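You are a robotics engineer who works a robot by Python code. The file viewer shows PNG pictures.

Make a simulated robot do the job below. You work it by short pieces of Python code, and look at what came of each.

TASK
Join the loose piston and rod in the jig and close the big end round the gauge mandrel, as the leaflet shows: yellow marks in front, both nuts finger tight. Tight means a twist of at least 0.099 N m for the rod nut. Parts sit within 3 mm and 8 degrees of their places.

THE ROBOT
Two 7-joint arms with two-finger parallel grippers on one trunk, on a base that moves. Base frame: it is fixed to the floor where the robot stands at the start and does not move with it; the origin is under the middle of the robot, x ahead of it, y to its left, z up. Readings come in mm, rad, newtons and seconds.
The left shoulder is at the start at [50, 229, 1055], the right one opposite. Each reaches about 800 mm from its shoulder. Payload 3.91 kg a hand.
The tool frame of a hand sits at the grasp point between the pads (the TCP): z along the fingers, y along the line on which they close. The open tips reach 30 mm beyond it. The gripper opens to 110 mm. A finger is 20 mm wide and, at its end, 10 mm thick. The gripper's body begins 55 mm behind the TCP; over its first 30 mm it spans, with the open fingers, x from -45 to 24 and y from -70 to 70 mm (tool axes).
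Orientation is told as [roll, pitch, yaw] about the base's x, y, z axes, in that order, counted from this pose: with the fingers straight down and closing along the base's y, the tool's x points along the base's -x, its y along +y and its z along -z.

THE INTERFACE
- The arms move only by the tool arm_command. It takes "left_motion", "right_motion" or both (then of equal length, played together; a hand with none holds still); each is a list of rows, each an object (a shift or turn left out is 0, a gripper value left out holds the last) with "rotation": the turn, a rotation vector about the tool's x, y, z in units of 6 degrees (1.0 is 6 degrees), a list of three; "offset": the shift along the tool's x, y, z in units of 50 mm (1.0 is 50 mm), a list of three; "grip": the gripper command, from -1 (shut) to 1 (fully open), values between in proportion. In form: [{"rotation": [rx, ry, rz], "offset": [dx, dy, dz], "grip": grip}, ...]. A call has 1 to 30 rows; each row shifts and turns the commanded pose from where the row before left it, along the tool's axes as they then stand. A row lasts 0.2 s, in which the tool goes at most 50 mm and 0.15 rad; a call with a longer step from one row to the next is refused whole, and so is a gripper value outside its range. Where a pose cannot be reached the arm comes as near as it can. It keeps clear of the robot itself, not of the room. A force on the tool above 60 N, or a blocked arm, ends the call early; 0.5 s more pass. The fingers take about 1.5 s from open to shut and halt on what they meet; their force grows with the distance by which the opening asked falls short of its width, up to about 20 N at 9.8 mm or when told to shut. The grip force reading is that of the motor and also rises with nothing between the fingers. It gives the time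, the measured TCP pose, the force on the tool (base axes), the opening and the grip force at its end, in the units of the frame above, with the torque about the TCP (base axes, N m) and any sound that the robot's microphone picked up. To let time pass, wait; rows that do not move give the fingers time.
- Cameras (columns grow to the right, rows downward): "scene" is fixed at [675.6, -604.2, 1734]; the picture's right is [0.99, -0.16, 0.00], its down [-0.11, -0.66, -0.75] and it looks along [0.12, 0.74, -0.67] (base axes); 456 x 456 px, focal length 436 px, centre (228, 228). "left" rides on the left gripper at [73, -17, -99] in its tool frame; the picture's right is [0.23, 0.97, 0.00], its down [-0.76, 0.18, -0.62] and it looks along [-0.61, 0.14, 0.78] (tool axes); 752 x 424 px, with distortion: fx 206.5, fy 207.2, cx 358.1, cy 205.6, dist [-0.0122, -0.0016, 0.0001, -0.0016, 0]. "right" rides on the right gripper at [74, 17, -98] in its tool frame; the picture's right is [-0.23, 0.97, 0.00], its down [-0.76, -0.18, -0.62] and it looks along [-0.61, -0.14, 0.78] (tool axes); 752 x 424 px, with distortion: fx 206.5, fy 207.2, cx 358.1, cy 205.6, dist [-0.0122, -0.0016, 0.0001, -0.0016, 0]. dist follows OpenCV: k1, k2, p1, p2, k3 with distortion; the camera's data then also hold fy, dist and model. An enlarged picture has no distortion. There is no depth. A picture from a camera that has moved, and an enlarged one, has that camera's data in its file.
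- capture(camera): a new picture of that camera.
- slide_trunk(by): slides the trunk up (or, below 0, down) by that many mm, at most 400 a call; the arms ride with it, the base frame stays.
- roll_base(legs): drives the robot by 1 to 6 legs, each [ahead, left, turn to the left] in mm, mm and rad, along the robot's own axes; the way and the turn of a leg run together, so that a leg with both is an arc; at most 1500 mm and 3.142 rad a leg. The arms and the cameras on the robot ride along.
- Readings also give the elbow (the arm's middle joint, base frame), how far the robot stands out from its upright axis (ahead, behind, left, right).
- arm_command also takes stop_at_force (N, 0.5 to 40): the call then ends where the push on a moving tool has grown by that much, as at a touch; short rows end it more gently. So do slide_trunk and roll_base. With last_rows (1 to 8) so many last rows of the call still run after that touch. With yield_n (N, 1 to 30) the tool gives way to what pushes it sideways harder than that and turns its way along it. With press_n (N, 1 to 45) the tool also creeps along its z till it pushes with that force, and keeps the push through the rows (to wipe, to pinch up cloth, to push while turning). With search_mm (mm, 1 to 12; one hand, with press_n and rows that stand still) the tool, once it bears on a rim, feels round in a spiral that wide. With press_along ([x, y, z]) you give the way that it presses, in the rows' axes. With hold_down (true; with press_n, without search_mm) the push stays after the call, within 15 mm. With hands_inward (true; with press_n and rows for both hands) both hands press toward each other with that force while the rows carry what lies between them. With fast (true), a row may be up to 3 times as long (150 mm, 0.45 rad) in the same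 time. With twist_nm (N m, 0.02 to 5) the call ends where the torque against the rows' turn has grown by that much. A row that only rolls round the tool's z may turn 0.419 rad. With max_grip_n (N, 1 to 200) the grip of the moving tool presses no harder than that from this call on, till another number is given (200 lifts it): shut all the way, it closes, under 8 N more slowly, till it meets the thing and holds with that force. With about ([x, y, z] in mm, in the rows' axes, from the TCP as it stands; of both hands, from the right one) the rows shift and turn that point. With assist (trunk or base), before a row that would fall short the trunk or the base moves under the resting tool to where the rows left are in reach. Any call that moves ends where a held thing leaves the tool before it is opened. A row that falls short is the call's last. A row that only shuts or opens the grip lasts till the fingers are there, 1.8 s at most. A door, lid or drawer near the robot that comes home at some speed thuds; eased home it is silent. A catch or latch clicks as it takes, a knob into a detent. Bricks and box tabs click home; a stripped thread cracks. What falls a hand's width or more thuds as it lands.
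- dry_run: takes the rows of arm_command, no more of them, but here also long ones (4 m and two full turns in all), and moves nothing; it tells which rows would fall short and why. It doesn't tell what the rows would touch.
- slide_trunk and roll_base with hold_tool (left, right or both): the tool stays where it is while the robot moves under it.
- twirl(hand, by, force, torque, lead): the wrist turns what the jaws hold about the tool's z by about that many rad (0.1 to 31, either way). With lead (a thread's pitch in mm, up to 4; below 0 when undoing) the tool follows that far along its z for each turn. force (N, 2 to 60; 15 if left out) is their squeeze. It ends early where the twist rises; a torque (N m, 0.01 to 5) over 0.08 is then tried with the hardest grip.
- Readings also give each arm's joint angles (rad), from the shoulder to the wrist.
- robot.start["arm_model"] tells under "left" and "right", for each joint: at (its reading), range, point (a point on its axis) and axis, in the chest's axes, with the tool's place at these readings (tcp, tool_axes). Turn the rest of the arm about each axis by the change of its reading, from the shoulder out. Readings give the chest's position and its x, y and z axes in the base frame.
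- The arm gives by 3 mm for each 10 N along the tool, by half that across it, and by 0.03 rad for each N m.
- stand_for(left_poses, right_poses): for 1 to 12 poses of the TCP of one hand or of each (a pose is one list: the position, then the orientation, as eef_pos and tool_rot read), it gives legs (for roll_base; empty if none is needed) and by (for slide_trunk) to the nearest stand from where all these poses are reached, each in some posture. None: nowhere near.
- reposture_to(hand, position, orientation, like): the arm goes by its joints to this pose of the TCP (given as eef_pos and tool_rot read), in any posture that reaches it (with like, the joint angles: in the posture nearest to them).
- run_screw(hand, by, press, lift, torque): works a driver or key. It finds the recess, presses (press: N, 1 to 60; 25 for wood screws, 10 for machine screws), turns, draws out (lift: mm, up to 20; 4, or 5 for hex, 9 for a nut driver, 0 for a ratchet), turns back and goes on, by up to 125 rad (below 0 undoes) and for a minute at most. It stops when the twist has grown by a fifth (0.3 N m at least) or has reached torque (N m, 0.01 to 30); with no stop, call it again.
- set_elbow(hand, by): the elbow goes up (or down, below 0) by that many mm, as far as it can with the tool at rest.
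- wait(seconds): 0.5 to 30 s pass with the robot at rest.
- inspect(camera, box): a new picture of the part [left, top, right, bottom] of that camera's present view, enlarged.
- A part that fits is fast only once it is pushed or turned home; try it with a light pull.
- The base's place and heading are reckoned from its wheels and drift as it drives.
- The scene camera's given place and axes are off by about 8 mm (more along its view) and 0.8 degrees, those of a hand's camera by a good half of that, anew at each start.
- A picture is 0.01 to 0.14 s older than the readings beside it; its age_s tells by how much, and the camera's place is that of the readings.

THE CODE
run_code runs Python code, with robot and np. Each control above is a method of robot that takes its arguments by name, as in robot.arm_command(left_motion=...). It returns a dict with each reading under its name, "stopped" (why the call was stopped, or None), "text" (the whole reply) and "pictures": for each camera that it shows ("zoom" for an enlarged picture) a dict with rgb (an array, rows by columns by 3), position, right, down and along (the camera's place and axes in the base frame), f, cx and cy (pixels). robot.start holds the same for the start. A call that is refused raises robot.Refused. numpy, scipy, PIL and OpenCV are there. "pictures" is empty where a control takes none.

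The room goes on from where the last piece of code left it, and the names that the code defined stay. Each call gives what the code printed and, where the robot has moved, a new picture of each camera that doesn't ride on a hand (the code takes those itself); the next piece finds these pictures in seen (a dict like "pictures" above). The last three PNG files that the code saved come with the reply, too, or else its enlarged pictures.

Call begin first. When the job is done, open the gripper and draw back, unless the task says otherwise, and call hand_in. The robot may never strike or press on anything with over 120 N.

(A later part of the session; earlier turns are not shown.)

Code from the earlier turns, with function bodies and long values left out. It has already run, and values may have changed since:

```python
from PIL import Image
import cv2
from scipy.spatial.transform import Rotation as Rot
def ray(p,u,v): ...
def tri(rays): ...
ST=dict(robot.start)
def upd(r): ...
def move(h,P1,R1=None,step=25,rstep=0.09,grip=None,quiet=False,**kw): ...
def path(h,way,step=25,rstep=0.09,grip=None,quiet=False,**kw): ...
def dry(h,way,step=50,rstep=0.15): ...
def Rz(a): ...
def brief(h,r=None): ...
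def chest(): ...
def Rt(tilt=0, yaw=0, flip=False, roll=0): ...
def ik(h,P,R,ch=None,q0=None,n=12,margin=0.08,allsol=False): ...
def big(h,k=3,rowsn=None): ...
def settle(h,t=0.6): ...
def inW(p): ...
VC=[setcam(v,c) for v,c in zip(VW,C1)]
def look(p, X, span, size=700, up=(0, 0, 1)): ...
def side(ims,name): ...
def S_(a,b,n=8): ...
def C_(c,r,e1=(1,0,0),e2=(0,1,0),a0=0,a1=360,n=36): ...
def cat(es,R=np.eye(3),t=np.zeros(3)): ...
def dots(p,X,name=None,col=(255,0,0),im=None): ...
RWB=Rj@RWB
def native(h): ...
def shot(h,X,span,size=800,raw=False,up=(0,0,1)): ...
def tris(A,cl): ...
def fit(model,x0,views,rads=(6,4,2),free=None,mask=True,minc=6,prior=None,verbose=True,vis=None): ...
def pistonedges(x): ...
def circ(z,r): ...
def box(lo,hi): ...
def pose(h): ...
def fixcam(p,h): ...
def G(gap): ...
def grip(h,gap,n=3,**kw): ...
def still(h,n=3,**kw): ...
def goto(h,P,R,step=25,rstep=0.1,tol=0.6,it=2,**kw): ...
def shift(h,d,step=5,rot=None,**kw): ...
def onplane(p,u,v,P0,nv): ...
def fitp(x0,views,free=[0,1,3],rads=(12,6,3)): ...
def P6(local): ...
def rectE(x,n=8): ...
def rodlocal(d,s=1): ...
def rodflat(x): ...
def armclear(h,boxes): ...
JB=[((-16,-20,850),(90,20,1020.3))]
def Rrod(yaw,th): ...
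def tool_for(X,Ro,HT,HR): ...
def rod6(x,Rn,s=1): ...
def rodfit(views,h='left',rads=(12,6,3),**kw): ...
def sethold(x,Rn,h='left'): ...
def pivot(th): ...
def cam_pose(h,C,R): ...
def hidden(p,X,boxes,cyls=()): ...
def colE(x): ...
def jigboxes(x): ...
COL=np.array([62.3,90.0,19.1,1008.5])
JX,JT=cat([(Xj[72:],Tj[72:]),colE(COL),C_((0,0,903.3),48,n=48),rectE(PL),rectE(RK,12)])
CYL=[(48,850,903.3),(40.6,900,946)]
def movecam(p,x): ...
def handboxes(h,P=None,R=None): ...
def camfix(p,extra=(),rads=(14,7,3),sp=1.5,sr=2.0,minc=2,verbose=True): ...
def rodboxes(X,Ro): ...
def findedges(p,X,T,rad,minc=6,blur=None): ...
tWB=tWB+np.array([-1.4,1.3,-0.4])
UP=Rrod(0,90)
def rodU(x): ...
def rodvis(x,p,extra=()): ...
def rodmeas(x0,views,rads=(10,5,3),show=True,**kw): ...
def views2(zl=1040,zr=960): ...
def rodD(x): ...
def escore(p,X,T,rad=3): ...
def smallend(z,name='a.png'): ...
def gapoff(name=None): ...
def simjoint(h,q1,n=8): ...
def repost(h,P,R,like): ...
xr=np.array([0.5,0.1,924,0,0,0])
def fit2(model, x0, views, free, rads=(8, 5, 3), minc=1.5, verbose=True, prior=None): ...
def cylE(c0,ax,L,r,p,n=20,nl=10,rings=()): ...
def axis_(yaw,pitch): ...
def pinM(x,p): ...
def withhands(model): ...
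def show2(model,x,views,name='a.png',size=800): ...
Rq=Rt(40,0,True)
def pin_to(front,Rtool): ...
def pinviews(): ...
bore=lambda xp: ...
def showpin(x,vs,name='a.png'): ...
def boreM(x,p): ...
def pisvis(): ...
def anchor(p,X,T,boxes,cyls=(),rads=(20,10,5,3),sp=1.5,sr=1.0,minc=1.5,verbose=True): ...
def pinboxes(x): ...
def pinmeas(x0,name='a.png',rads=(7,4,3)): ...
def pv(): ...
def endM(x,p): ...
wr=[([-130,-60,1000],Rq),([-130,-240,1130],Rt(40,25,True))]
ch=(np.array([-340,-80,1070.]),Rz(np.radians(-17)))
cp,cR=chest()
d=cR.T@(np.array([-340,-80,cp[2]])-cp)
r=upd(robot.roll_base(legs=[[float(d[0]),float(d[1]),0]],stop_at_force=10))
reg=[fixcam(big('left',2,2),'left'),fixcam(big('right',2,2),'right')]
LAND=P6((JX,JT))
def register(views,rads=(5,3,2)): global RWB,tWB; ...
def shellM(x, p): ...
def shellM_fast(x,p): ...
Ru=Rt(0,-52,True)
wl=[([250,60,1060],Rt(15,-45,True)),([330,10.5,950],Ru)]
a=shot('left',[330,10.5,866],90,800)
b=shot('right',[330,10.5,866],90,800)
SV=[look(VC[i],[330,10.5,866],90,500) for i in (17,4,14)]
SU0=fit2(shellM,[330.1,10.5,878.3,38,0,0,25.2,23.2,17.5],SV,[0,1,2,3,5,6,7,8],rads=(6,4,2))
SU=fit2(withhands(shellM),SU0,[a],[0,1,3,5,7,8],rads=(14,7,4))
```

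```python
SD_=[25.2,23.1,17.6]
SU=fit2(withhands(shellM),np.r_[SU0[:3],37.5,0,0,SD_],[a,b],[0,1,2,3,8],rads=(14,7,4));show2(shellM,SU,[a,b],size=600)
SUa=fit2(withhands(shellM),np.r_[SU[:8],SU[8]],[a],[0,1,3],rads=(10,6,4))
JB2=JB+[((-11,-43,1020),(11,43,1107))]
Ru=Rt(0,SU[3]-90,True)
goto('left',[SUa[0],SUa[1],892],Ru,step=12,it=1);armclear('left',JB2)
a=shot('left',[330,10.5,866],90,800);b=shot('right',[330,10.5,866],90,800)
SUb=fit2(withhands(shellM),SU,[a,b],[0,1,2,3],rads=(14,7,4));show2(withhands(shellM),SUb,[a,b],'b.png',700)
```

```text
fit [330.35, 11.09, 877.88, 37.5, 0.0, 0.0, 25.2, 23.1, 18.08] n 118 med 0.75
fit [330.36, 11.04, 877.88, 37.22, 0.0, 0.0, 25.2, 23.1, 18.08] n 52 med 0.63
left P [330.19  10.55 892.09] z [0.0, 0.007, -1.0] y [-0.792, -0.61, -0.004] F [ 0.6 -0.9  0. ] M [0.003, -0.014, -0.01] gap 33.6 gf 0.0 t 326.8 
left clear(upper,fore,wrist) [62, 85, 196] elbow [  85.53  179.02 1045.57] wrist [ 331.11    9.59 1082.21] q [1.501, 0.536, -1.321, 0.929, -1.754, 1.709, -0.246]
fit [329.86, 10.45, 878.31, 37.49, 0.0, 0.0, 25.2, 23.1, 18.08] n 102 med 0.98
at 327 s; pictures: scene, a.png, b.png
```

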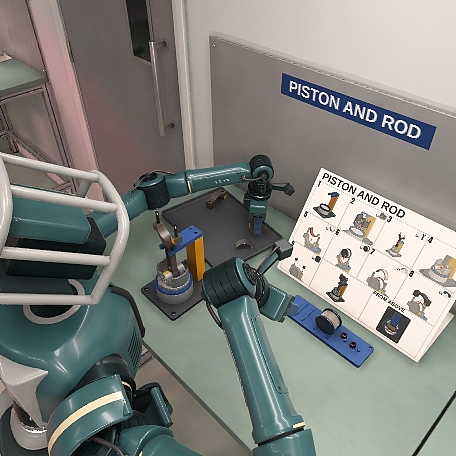

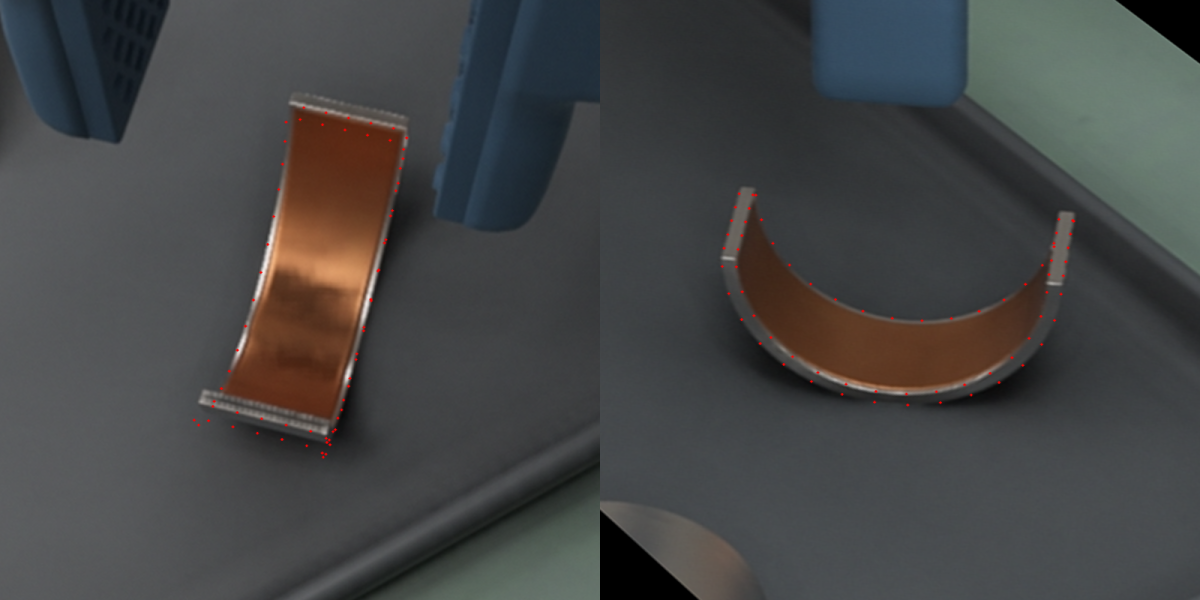

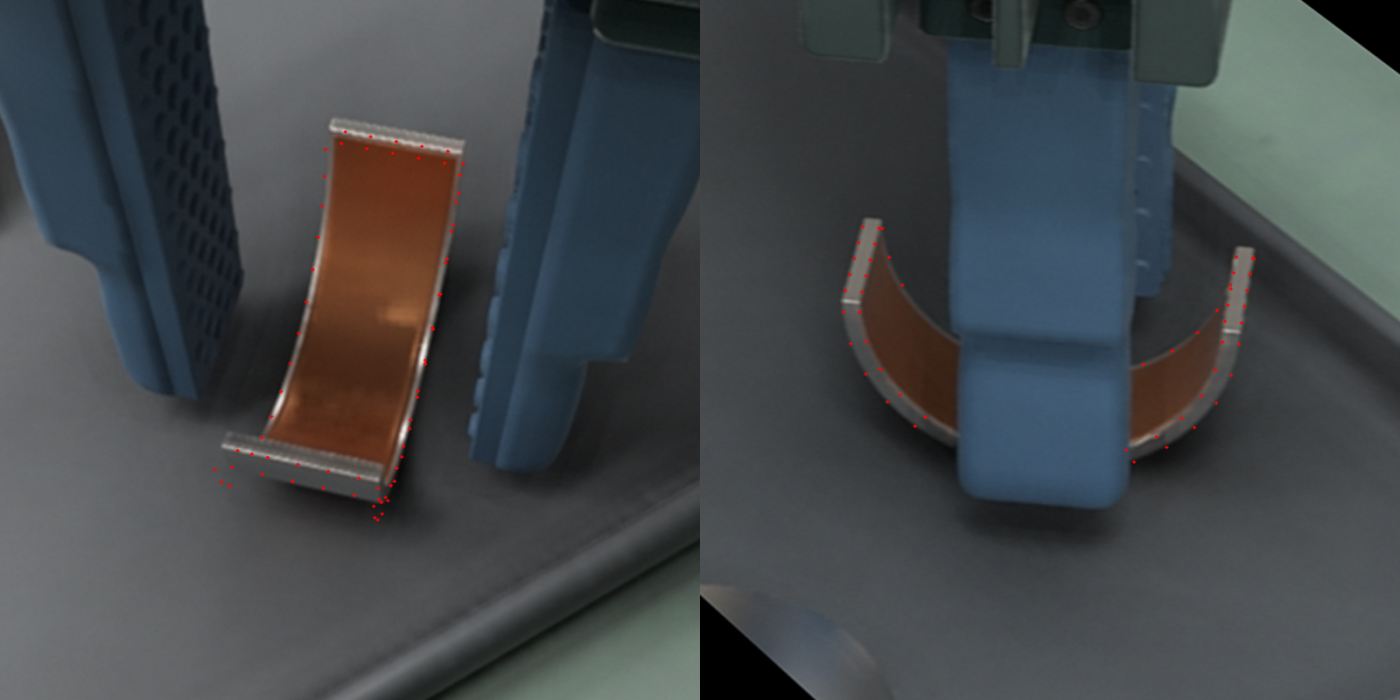

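```python
k=800/700
cs=[tri([ray(a,u1*k,v1*k),ray(b,(u2-700)*k,v2*k)]) for (u1,v1),(u2,v2) in [((224,439),(1232,331)),((381,473),(1245,248)),((331,125),(851,301)),((464,147),(872,219))]]
for c_ in cs: print(c_)
cs=np.array([c_[0] for c_ in cs]);print(cs.mean(0),np.linalg.norm(cs[0]-cs[2]),np.linalg.norm(cs[1]-cs[3]),np.linalg.norm(cs[0]-cs[1]),np.linalg.norm(cs[2]-cs[3]))
```

```text
(array([337.19, -13.39, 878.75]), [0.96, 0.96])
(array([351.09,  -2.5 , 878.75]), [0.96, 0.96])
(array([307.84,  24.49, 878.82]), [0.69, 0.69])
(array([321.68,  35.39, 878.96]), [0.78, 0.78])
[329.45  11.   878.82] 47.92186190495328 47.97695339953343 17.659231148016108 17.617721198971775
at 327 s; pictures: none, as the robot has not moved
```

```python
SD_=[25.1,22.9,17.6]
grip('left',25,quiet=True)
shift('left',[-0.5,0.4,-11],step=0.7,stop_at_force=3);still('left',2,quiet=True)
shift('left',[0,0,0.6],step=1,quiet=True);still('left',2)
grip('left',None)
Pg,Rg=pose('left')
shift('left',[0,0,30],step=4);settle('left',1);brief('left')
P,R=pose('left');c0=np.array([Pg[0],Pg[1],878.7])+P-Pg
a=shot('left',c0-[0,0,12],90,800);b=shot('right',c0-[0,0,12],90,800)
x0=np.r_[c0,37.5,0,0,SD_];show2(withhands(shellM),x0,[a,b],'a.png',700)
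```

```text
left P [331.11  10.32 884.11] z [0.001, 0.008, -1.0] y [-0.792, -0.611, -0.005] F [-0.4  0.4  0.6] M [0.019, -0.025, -0.03] gap 24.6 gf 0.2 t 331.8 STOP:stopped in row 16 (left hand): the force on the tool changed by as much as was asked; the commanded pose now lies on the row's line, as far along as the tool got
   | stopped in row 16 (left hand): the force on the tool changed by as much as was asked; the commanded pose now lies on the row's line, as far along as the tool got
left P [331.11  10.32 884.11] z [0.001, 0.008, -1.0] y [-0.792, -0.611, -0.005] F [0.4 0.6 0.5] M [-0.001, -0.036, 0.01] gap 24.6 gf 0.1 t 333.0 
left P [330.94  10.4  884.23] z [-0.0, 0.008, -1.0] y [-0.792, -0.611, -0.005] F [-0.5  1.  -1. ] M [0.022, -0.003, -0.02] gap 17.5 gf 19.9 t 334.2 
left P [331.01   9.55 913.  ] z [0.0, 0.007, -1.0] y [-0.792, -0.611, -0.004] F [ 0.4 -0.3 -0.2] M [-0.014, -0.003, -0.01] gap 17.5 gf 19.7 t 336.1 
left P [331.11   9.6  912.8 ] z [0.0, 0.007, -1.0] y [-0.792, -0.611, -0.004] F [-0.6 -0.4  1. ] M [0.006, 0.008, -0.02] gap 17.5 gf 20.0 t 337.1
at 337 s; pictures: scene, a.png
```

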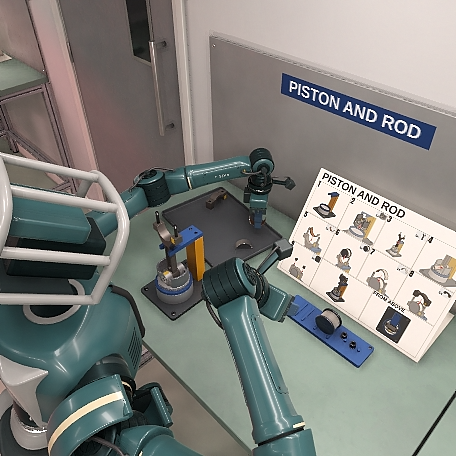

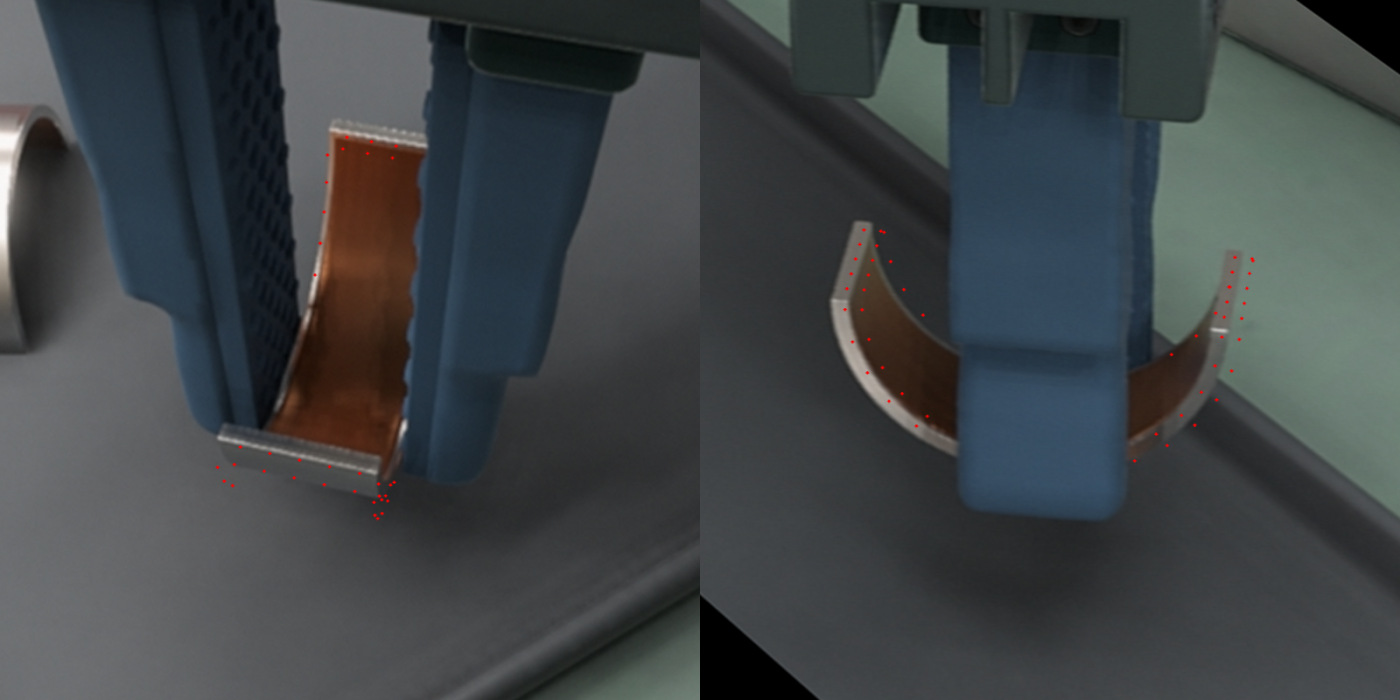

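```python
SH=fit2(withhands(shellM),x0+[-1.05,1.35,0,0,0,0,0,0,0],[a,b],[0,1,2,3,4,5],rads=(7,4,3),prior=[1,1,1,1,1,1,1,1,1])
P,R=pose('left');SHt=R.T@(SH[:3]-P);print(SHt)
path('left',[([300,30,1000],Ru),([200,90,1090],Rt(0,-70,True))],step=20)
r=upd(robot.slide_trunk(by=100));brief('left',r);brief('right')
Rob=Rt(-30,-110,True);Pob=cam_pose('right',[-90,-255,1160],Rob);print(Pob)
wr=[([-20,-300,1200],Rt(15,-50,True)),([-30,-250,1170],Rt(0,-110,True)),(Pob,Rob)]
dry('right',wr)
Rj=Rt(0,-90,True);wl=[([60,40,1165],Rj),([0,-1.7,1150],Rj)]
dry('left',wl+[([0,-1.7,1075],Rj)])
```

```text
fit [330.06, 10.88, 906.93, 36.3, 0.12, -2.01, 25.1, 22.9, 17.6] n 55 med 0.65
[-1.63  0.08  5.89]
left P [ 198.57   91.04 1089.52] z [0.002, -0.0, -1.0] y [-0.939, -0.343, -0.002] F [-0.1 -0.1 -0.8] M [0.003, 0.022, 0.0] gap 17.5 gf 20.2 t 340.2 
left P [ 198.5    92.63 1189.26] z [0.001, 0.001, -1.0] y [-0.939, -0.344, -0.001] F [-0.2 -0.3 -0.2] M [-0.003, -0.022, -0.01] gap 17.5 gf 20.5 t 341.9 
right P [ -22.22 -335.28 1231.25] z [0.637, 0.091, -0.766] y [0.143, -0.99, 0.001] F [ 0.8 -0.6  1. ] M [0.011, 0.016, 0.02] gap 69.8 gf 0.0 t 341.9 
[ -33.84 -149.   1103.18]
every row is in reach
every row is in reach
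at 342 s; pictures: scene
```

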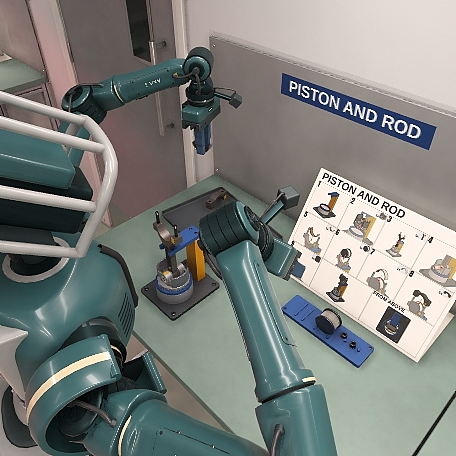

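```python
path('right',wr,step=25,grip=G(100));path('left',wl,step=20);settle('left',1);armclear('right',JB2);armclear('left',JB2)
a=shot('left',[0,0,1075],170,900);b=shot('right',[0,0,1075],170,900)
xr=np.array([0.8,0.1,924.3,0,0,0])
a=camfix(a,rodboxes(xr[:3],UP));b=camfix(b,rodboxes(xr[:3],UP))
x=rodmeas(xr,[a,b],rads=(14,7,4),prior=[1,1,1,1,1,1])
```

```text
right P [ -35.15 -149.09 1104.53] z [0.172, 0.47, -0.866] y [-0.941, 0.339, -0.002] F [0.2 0.3 0.5] M [-0.011, 0.02, 0.0] gap 99.8 gf 0.0 t 349.0 
left P [   0.62   -4.13 1149.59] z [-0.0, -0.007, -1.0] y [-1.0, 0.004, 0.0] F [0.1 0.4 0.1] M [0.017, 0.025, 0.03] gap 17.5 gf 20.1 t 351.9 
right clear(upper,fore,wrist) [385, 213, 131] elbow [-200.46 -489.83 1367.58] wrist [ -67.01 -238.93 1269.41] q [2.41, 0.464, -1.998, 2.189, -0.864, 0.677, 3.014]
left clear(upper,fore,wrist) [158, 174, 93] elbow [   5.23  293.9  1290.76] wrist [   1.61   -2.59 1340.1 ] q [2.244, 0.894, -1.623, 2.206, -0.949, 1.691, 0.063]
camfix left [0.94, 0.19, 0.46, -0.38, 1.51, 0.19] at jig [0.55, 0.09, 0.46] n 101 med mm 0.1
camfix right [0.09, 0.01, 1.02, 0.37, 0.17, 0.21] at jig [0.01, 0.09, 1.1] n 65 med mm 0.11
fit [1.37, 1.82, 923.96, 0.29, -0.36, -0.34] n 132 med 0.76
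  small [  1.37   1.82 923.96] at fork [   0.8     1.37 1014.  ] big [   0.43    1.08 1072.26]
at 353 s; pictures: scene, a.png
```

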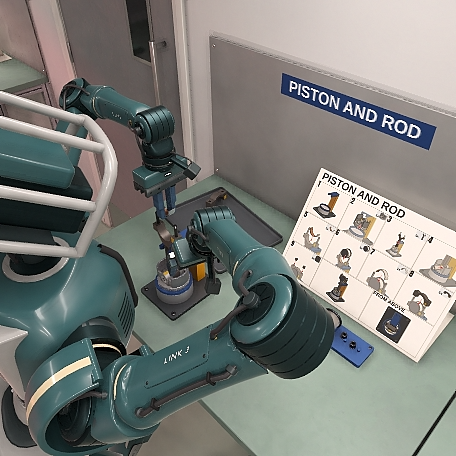

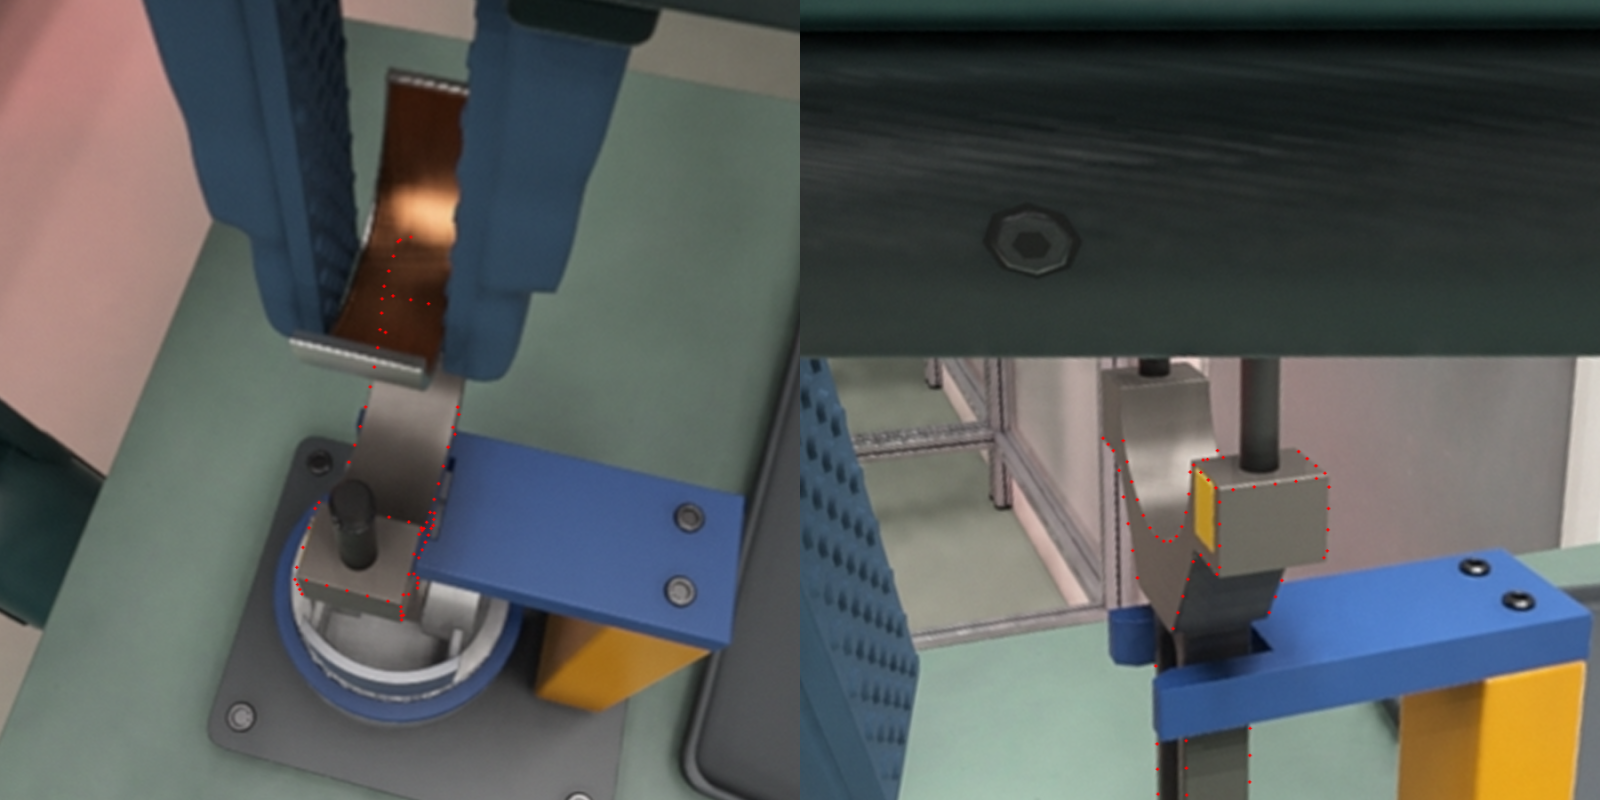

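```python
xr=np.array([0.9,0.2,924.0,-0.35,-0.2,0])
Rob=Rt(-46,-108,True);Pob=cam_pose('right',[-90,-270,1150],Rob);print(Pob)
r=dry('right',[(Pob,Rob)])
if 'every row' in r['text']: move('right',Pob,Rob,step=10,rstep=0.06)
BIG=np.array([0.4,1.1,1072.3])
Rj=Rt(0,-90,True)
def shell_tcp(c): return np.array(c,float)-Rj@SHt
goto('left',shell_tcp(BIG+[0,0,30]),Rj,step=10,it=1)
def topviews(zc=1080,span=150):
    bx=rodboxes(xr[:3],UP)
    return [camfix(shot(h,[10,0,zc-15],span+40,1000),bx,verbose=False) for h in ('left','right')]
a,b=topviews()
x=rodmeas(xr,[a,b],rads=(10,6,4),prior=[.3,.3,1,.5,.5,1],show=False)
P,R=pose('left')
s=fit2(withhands(shellM),np.r_[P+R@SHt+a['dx'][:3],0,0,0,SD_],[a,b],[0,1,2,3,5],rads=(8,5,3),prior=[1,1,1,1,1,1,1,1,1])
side([cv2.resize(dots(p,withhands(shellM)(s,p)[0][withhands(shellM)(s,p)[2]],im=dots(p,rodU(x)[0][rodvis(x,p)],None,(0,255,0))),(850,850),interpolation=cv2.INTER_AREA) for p in (a,b)],'a.png')
```

```text
[ -34.15 -151.58 1128.13]
every row is in reach
right P [ -33.6  -152.08 1127.09] z [0.226, 0.685, -0.693] y [-0.949, 0.315, 0.001] F [-0.   0.6 -0.5] M [0.014, 0.003, -0.01] gap 99.8 gf 0.0 t 354.2 
left P [   1.33   -0.55 1109.21] z [0.001, 0.008, -1.0] y [-1.0, -0.003, -0.001] F [-0.7  0.   0.5] M [0.014, 0.003, -0.02] gap 17.5 gf 19.8 t 357.0 
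fit [1.1, 1.78, 924.03, 0.26, -0.22, -0.42] n 138 med 0.83
  small [  1.1    1.78 924.03] at fork [   0.75    1.37 1014.  ] big [   0.52    1.1  1072.33]
fit [2.12, 2.04, 1103.26, -0.05, 0.0, 0.37, 25.1, 22.9, 17.6] n 59 med 0.88
at 357 s; pictures: scene, a.png
```

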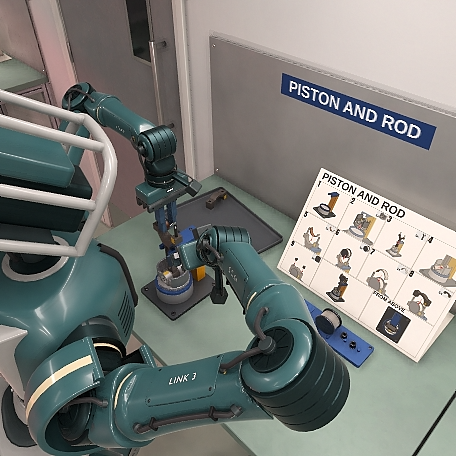

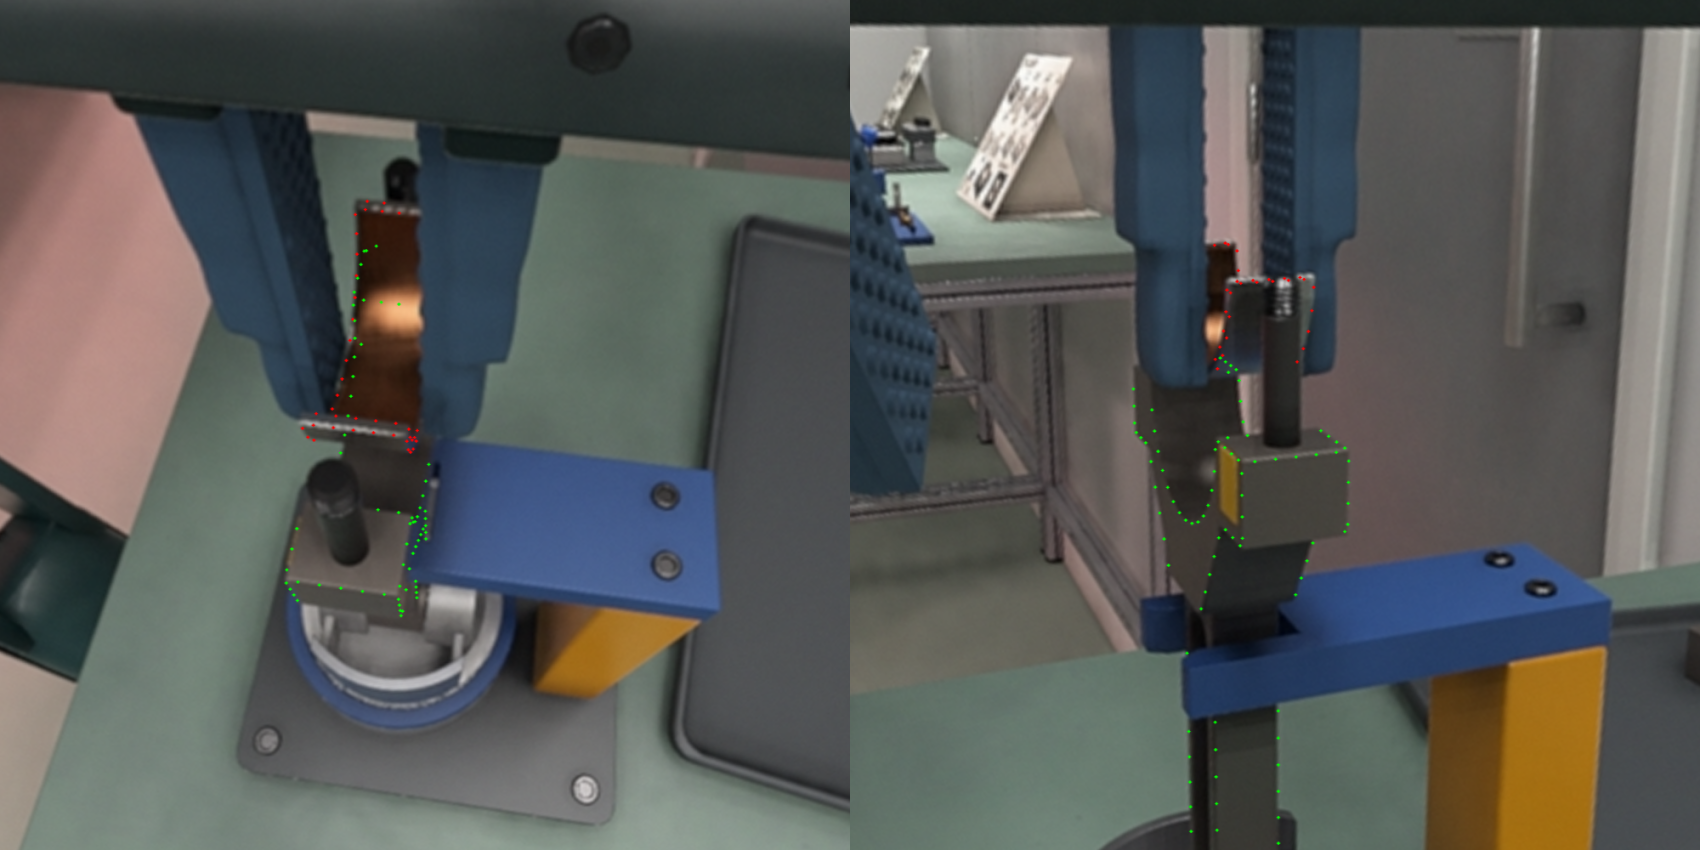

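```python
def shellmeas(roll=0,off=None,name='a.png',zc=1075,xr_=None):
    a,b=topviews(zc,120)
    x=rodmeas(xr if xr_ is None else xr_,[a,b],rads=(10,6,4),prior=[.3,.3,1,.5,.5,1],show=False)
    P,R=pose('left')
    m=withhands(shellM);rb=rodboxes(x[:3],UP)
    def mm(y,p):
        X,T,v=m(y,p);return X,T,v&~hidden(p,X,rb[3:])
    s=fit2(mm,np.r_[P+R@SHt+a['dx'][:3],0,0,roll,SD_],[a,b],[0,1,2,3,5],rads=(8,5,3),prior=[1,1,1,1,1,1,1,1,1])
    side([cv2.resize(dots(p,mm(s,p)[0][mm(s,p)[2]],im=dots(p,rodU(x)[0][rodvis(x,p)],None,(0,255,0))),(850,850),interpolation=cv2.INTER_AREA) for p in (a,b)],name)
    return s,x
shift('left',[-1.6,-0.9,-22],step=2,stop_at_force=3);still('left',3,quiet=True)
s,x=shellmeas()
```

```text
left P [  -0.08   -1.4  1086.65] z [0.001, 0.009, -1.0] y [-1.0, -0.004, -0.001] F [ 0.7  1.  -0.3] M [-0.011, 0.02, -0.03] gap 17.5 gf 20.0 t 359.9 
fit [0.81, 1.55, 923.98, 0.19, -0.03, -0.65] n 117 med 0.65
  small [  0.81   1.55 923.98] at fork [   0.76    1.25 1014.  ] big [   0.73    1.06 1072.28]
fit [1.04, -0.59, 1081.3, 0.52, 0.0, 1.35, 25.1, 22.9, 17.6] n 23 med 0.53
at 361 s; pictures: scene, a.png
```

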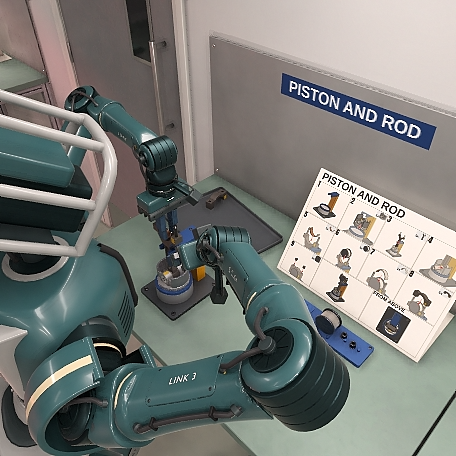

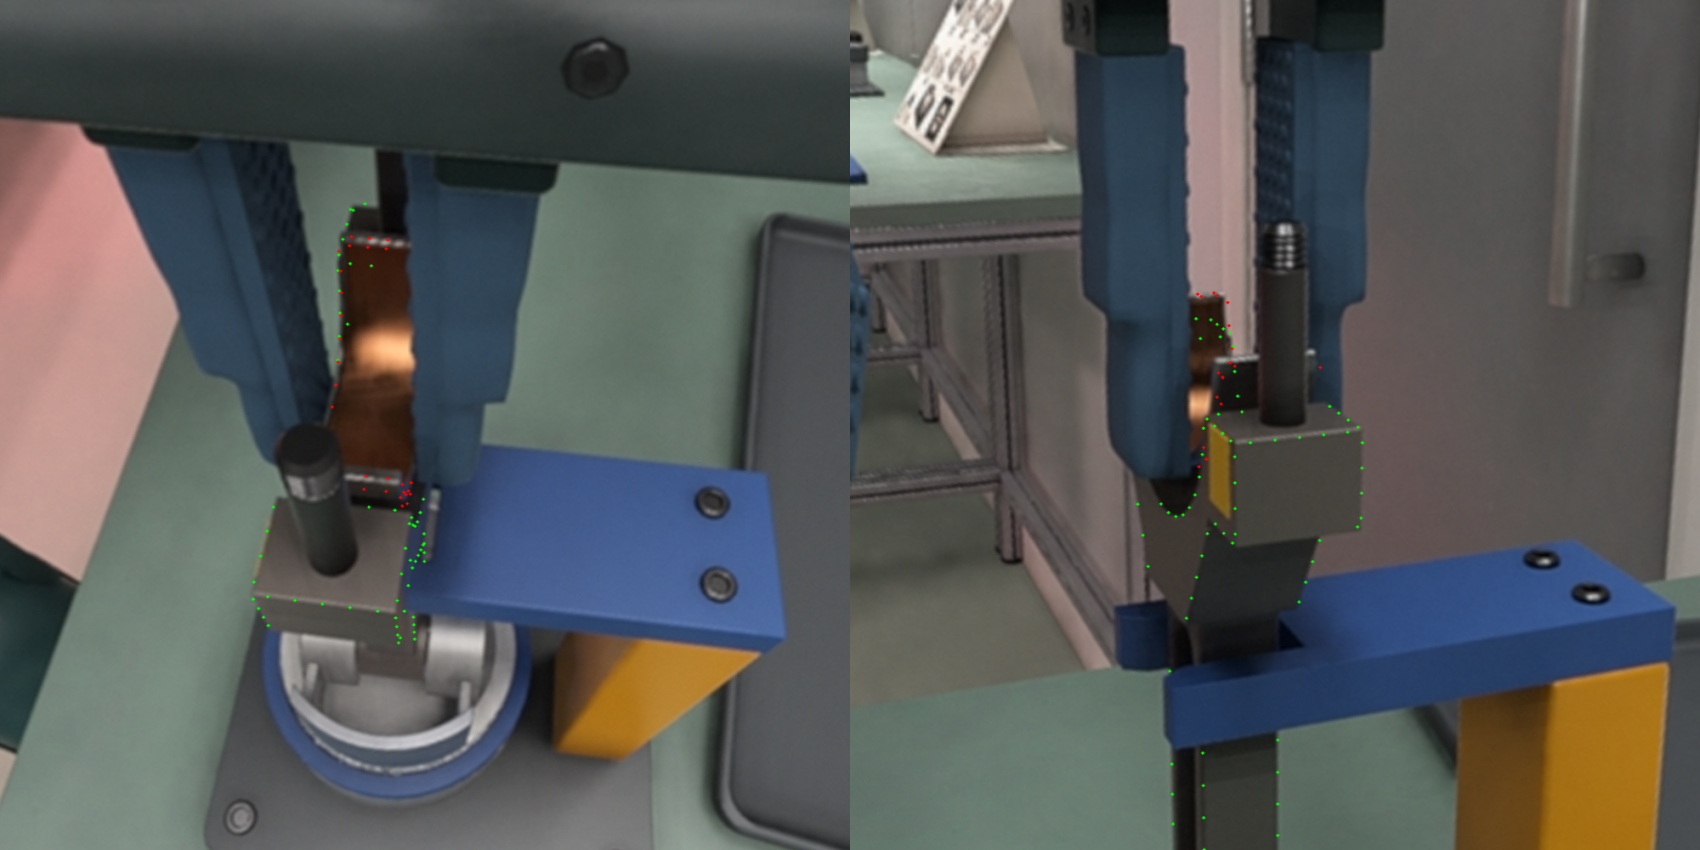

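```python
P0,_=pose('left')
shift('left',[0,0.2,-11],step=0.6,stop_at_force=2.5);still('left',3);print(pose('left')[0]-P0)
a=shot('left',[0,0,1065],100,700);b=shot('right',[0,0,1065],100,700);side([a,b],'a.png')
```

```text
left P [   0.     -0.83 1079.41] z [0.001, 0.008, -1.0] y [-1.0, -0.004, -0.001] F [ 0.6 -1.1  0. ] M [-0.003, 0.014, 0.0] gap 17.5 gf 20.4 t 363.9 STOP:stopped in row 14 (left hand): the force on the tool changed by as much as was asked; the commanded pose now lies on the row's line, as far along as the tool got
   | stopped in row 14 (left hand): the force on the tool changed by as much as was asked; the commanded pose now lies on the row's line, as far along as the tool got
left P [   0.03   -0.79 1079.46] z [0.001, 0.008, -1.0] y [-1.0, -0.004, -0.001] F [0.5 0.7 1. ] M [-0.023, -0.033, 0.01] gap 17.5 gf 19.9 t 364.6 
[-0.02  0.55 -7.49]
at 365 s; pictures: scene, a.png
```

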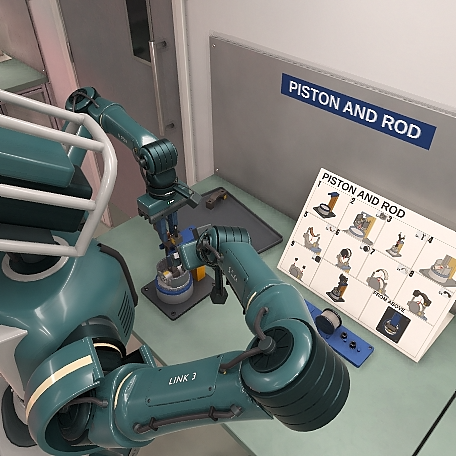

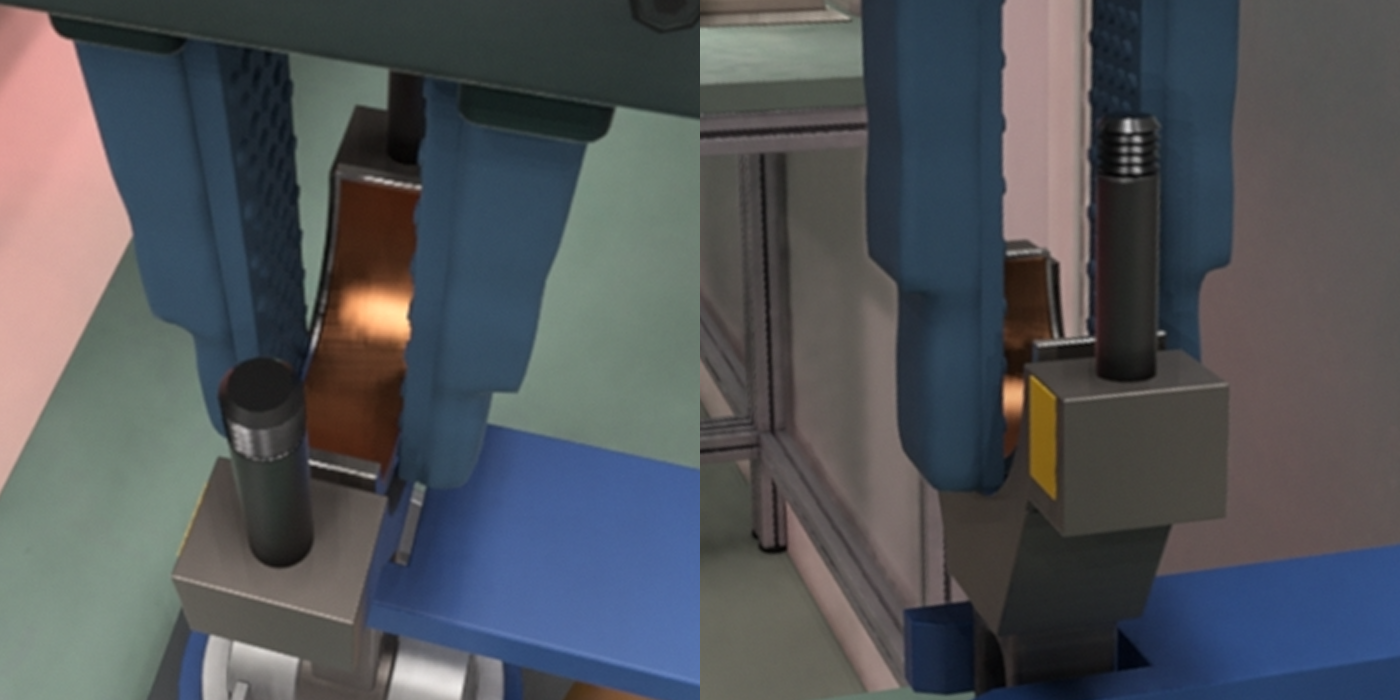

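```python
shift('left',[0,0,0.4],step=1,quiet=True)
grip('left',23);grip('left',32,quiet=True)
shift('left',[0,0,50],step=8);settle('left',1)
a=shot('left',[0,0,1065],100,700);b=shot('right',[0,0,1065],100,700);side([a,b],'a.png')
```

```text
left P [   0.44   -2.34 1079.03] z [-0.0, 0.008, -1.0] y [-1.0, -0.004, 0.0] F [-0.4  0.1 -0.6] M [0.013, -0.034, -0.02] gap 22.7 gf 0.1 t 366.4 
left P [  -1.84   -1.27 1129.78] z [0.001, 0.008, -1.0] y [-1.0, -0.003, -0.001] F [-0.8 -0.2 -0.1] M [0.008, -0.006, 0.01] gap 31.6 gf 0.0 t 369.4
at 370 s; pictures: scene, a.png
```

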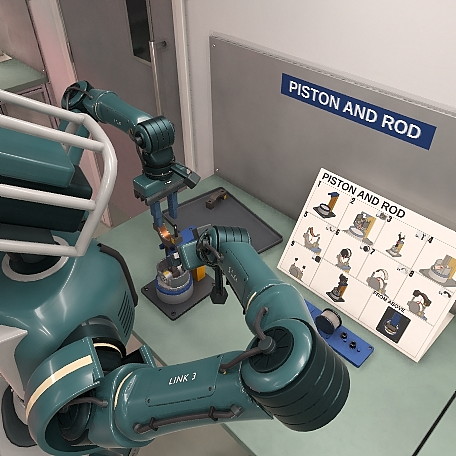

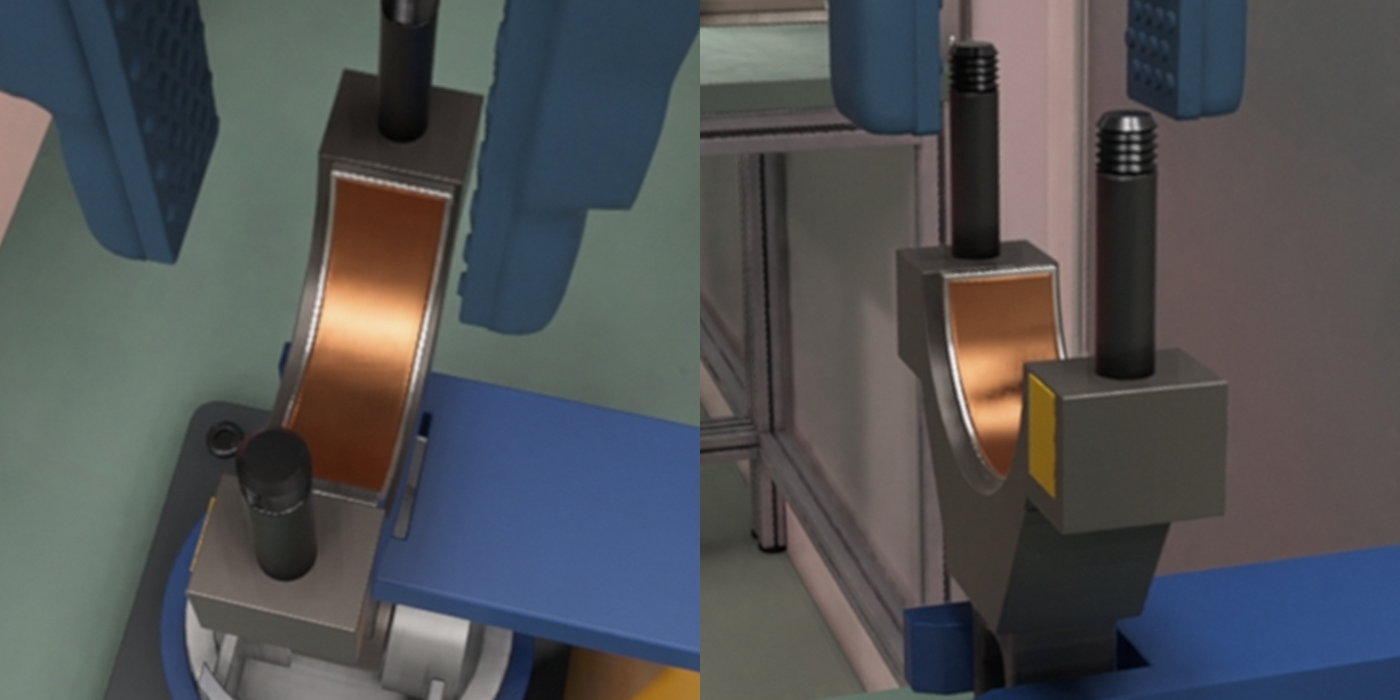

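```python
Rl=Rt(80,-85,True);Pl=cam_pose('left',[0,240,1175],Rl);print(Pl)
wl=[([0,30,1175],Rj),([10,120,1170],Rt(35,-90,True)),(Pl,Rl)]
r=dry('left',wl)
Rm_=Rt(0,-90,True)
wr=[([20,-250,1130],Rt(-20,-100,True)),([170,-354,1030],Rm_),([186,-354,965],Rm_)]
r2=dry('right',wr+[([186,-354,900],Rm_)])
```

```text
[ -11.97  153.5  1083.36]
every row is in reach
every row is in reach
at 370 s; pictures: scene
```

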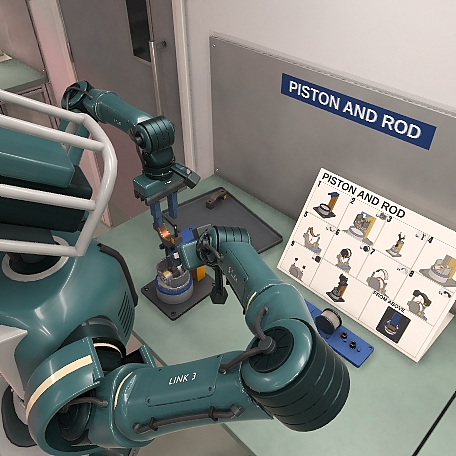

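```python
path('left',wl,step=20,grip=G(90));path('right',wr,step=25,grip=G(60));settle('right',1);armclear('left',JB2)
def mandM(x,p):
    # centre, yaw, pitch, half length, flange radius, half inner gap, journal radius
    ax=axis_(x[3],x[4]);c=x[:3];hl,Rf,hg,Rj_=x[5:9]
    parts=[cylE(c-ax*hl,ax,hl-hg,Rf,p,n=28,nl=2),cylE(c+ax*hg,ax,hl-hg,Rf,p,n=28,nl=2),cylE(c-ax*hg,ax,2*hg,Rj_,p,n=4,nl=8)]
    X=np.vstack([q[0] for q in parts]);T=np.vstack([q[1] for q in parts]);v=np.concatenate([q[2] for q in parts]);v[-8:]=False
    d=p['position']-X;d/=np.linalg.norm(d,axis=1,keepdims=True)
    t=np.linspace(1.0,70,70)[None,:,None];Q=X[:,None]+d[:,None]*t-c;s=Q@ax;r=np.linalg.norm(Q-s[...,None]*ax,axis=-1)
    v&=~(((abs(s)<hl-.2)&(r<Rj_-.2))|((abs(s)<hl-.2)&(abs(s)>hg+.2)&(r<Rf-.2))).any(1)
    return X,T,v
a=shot('right',[186,-354,886],100,900)
MV=[look(VC[i],[186,-354,886],100,500) for i in (8,17,11,10)]
M0=fit2(mandM,[186,-354,886,0,0,15.5,27,11.5,22.9],MV,[0,1,2,3,5,6,7],rads=(8,4,3))
M1_=fit2(withhands(mandM),M0,[a],[0,1,3,5,7],rads=(12,7,4));show2(withhands(mandM),M1_,[a],'a.png',900);show2(mandM,M0,MV[:3],'b.png',500)
```

```text
left P [ -10.72  154.9  1082.13] z [0.084, -0.982, -0.172] y [-0.996, -0.085, -0.0] F [ 0.5 -0.1 -0.1] M [-0.011, -0.016, 0.04] gap 89.4 gf 0.0 t 374.6 
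right P [ 189.04 -356.49  965.08] z [-0.001, -0.002, -1.0] y [-1.0, -0.0, 0.001] F [-0.3  0.1 -1.1] M [-0.003, -0.022, -0.02] gap 59.7 gf 0.0 t 378.8 
left clear(upper,fore,wrist) [175, 251, 160] elbow [-306.23  386.27 1021.31] wrist [ -24.16  341.55 1115.08] q [2.253, 2.389, -2.019, 2.264, -0.62, 1.346, -1.169]
fit [185.54, -354.12, 886.38, -0.7, 0.0, 15.47, 26.82, 12.12, 22.9] n 305 med 0.91
fit [184.94, -353.18, 886.38, 0.18, 0.0, 15.71, 26.82, 11.82, 22.9] n 58 med 0.68
at 380 s; pictures: scene, a.png, b.png
```

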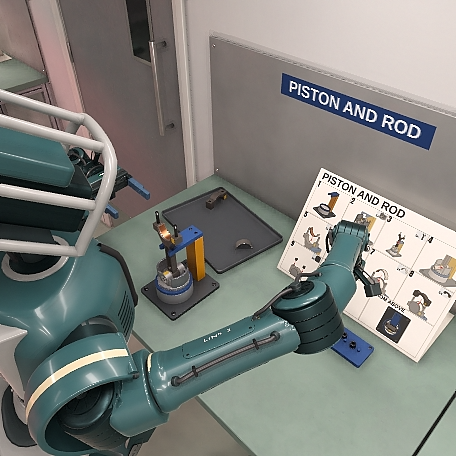

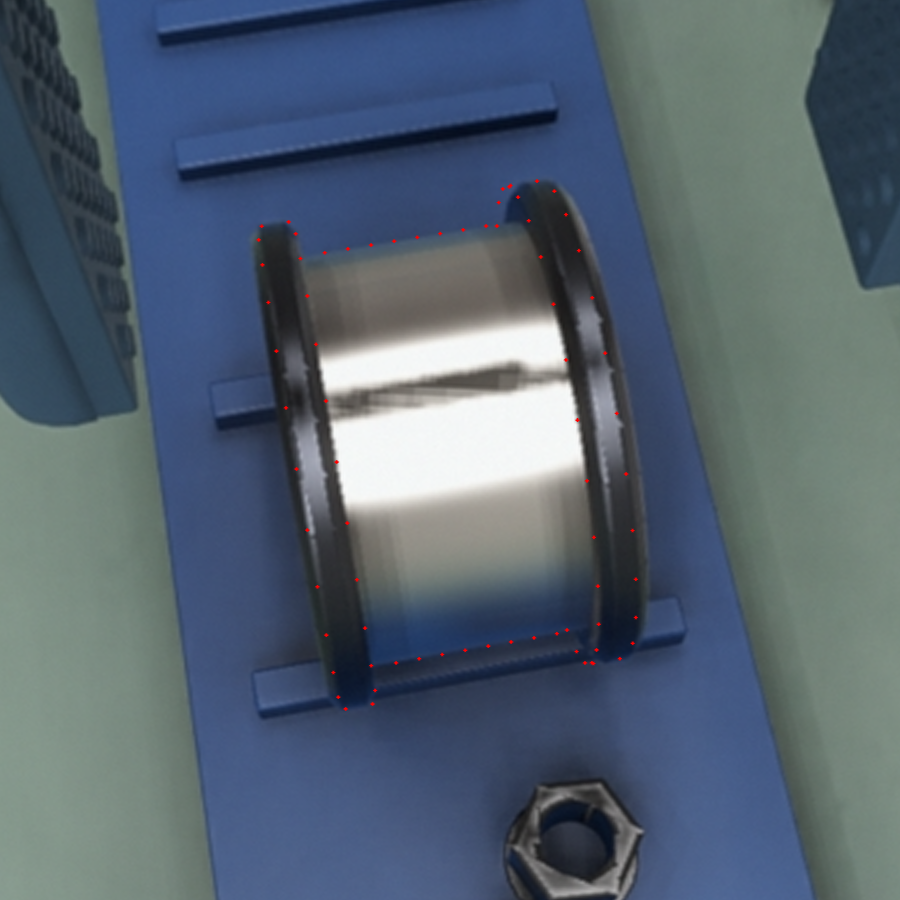

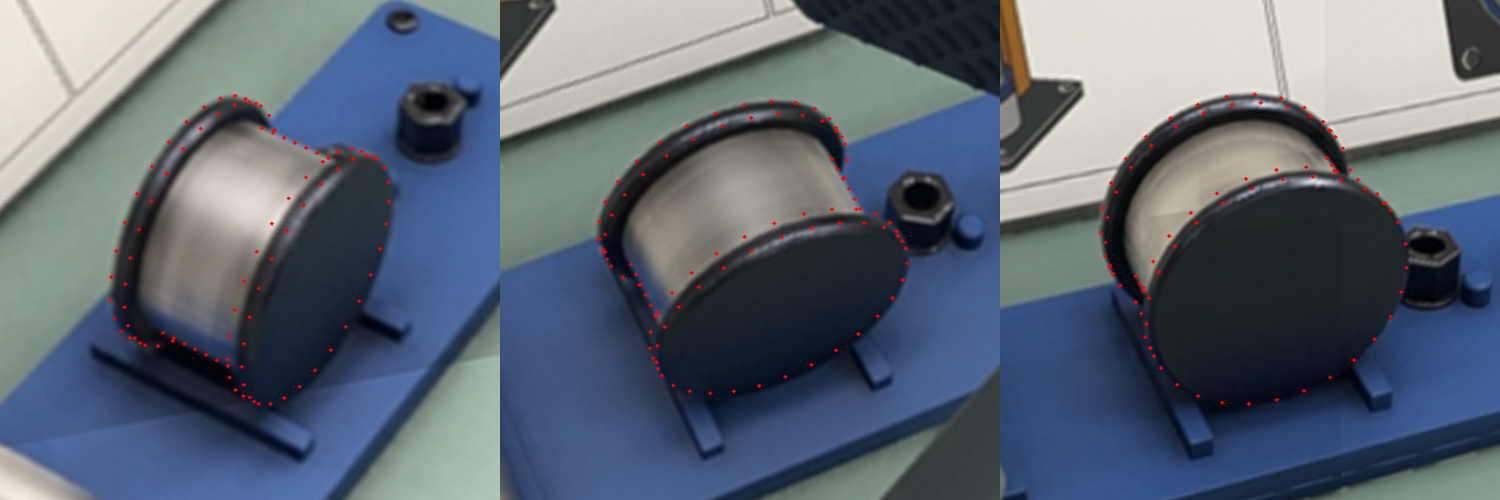

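```python
goto('right',[185.2,-353.3,906.5],Rm_,step=12,it=1)
grip('right',40,quiet=True);grip('right',None)
Pg,Rg=pose('right');MHt=Rg.T@(np.array([Pg[0],-353.3,886.5])-Pg);print(MHt)
shift('right',[0,0,25],step=5);
wr=[([170,-330,1060],Rm_),([60,-150,1175],Rm_),([0.5,1,1175],Rm_)]
r=dry('right',wr+[([0.5,1,1092],Rm_)])
```

```text
right P [ 185.75 -352.92  905.83] z [0.001, -0.003, -1.0] y [-1.0, -0.001, -0.001] F [ 0.2 -0.8  0. ] M [0.006, 0.044, 0.0] gap 59.7 gf 0.1 t 382.6 
right P [ 185.39 -352.65  905.75] z [0.0, -0.003, -1.0] y [-1.0, -0.001, -0.0] F [-1.  -0.3 -0.7] M [0.011, -0.02, -0.02] gap 33.9 gf 20.1 t 385.0 
[ 0.6   0.01 19.25]
right P [ 185.35 -353.68  930.39] z [-0.0, -0.001, -1.0] y [-1.0, -0.0, 0.0] F [ 0.4 -0.1 -4.3] M [-0.006, -0.008, 0.02] gap 33.9 gf 19.7 t 386.4 
every row is in reach
at 386 s; pictures: scene
```

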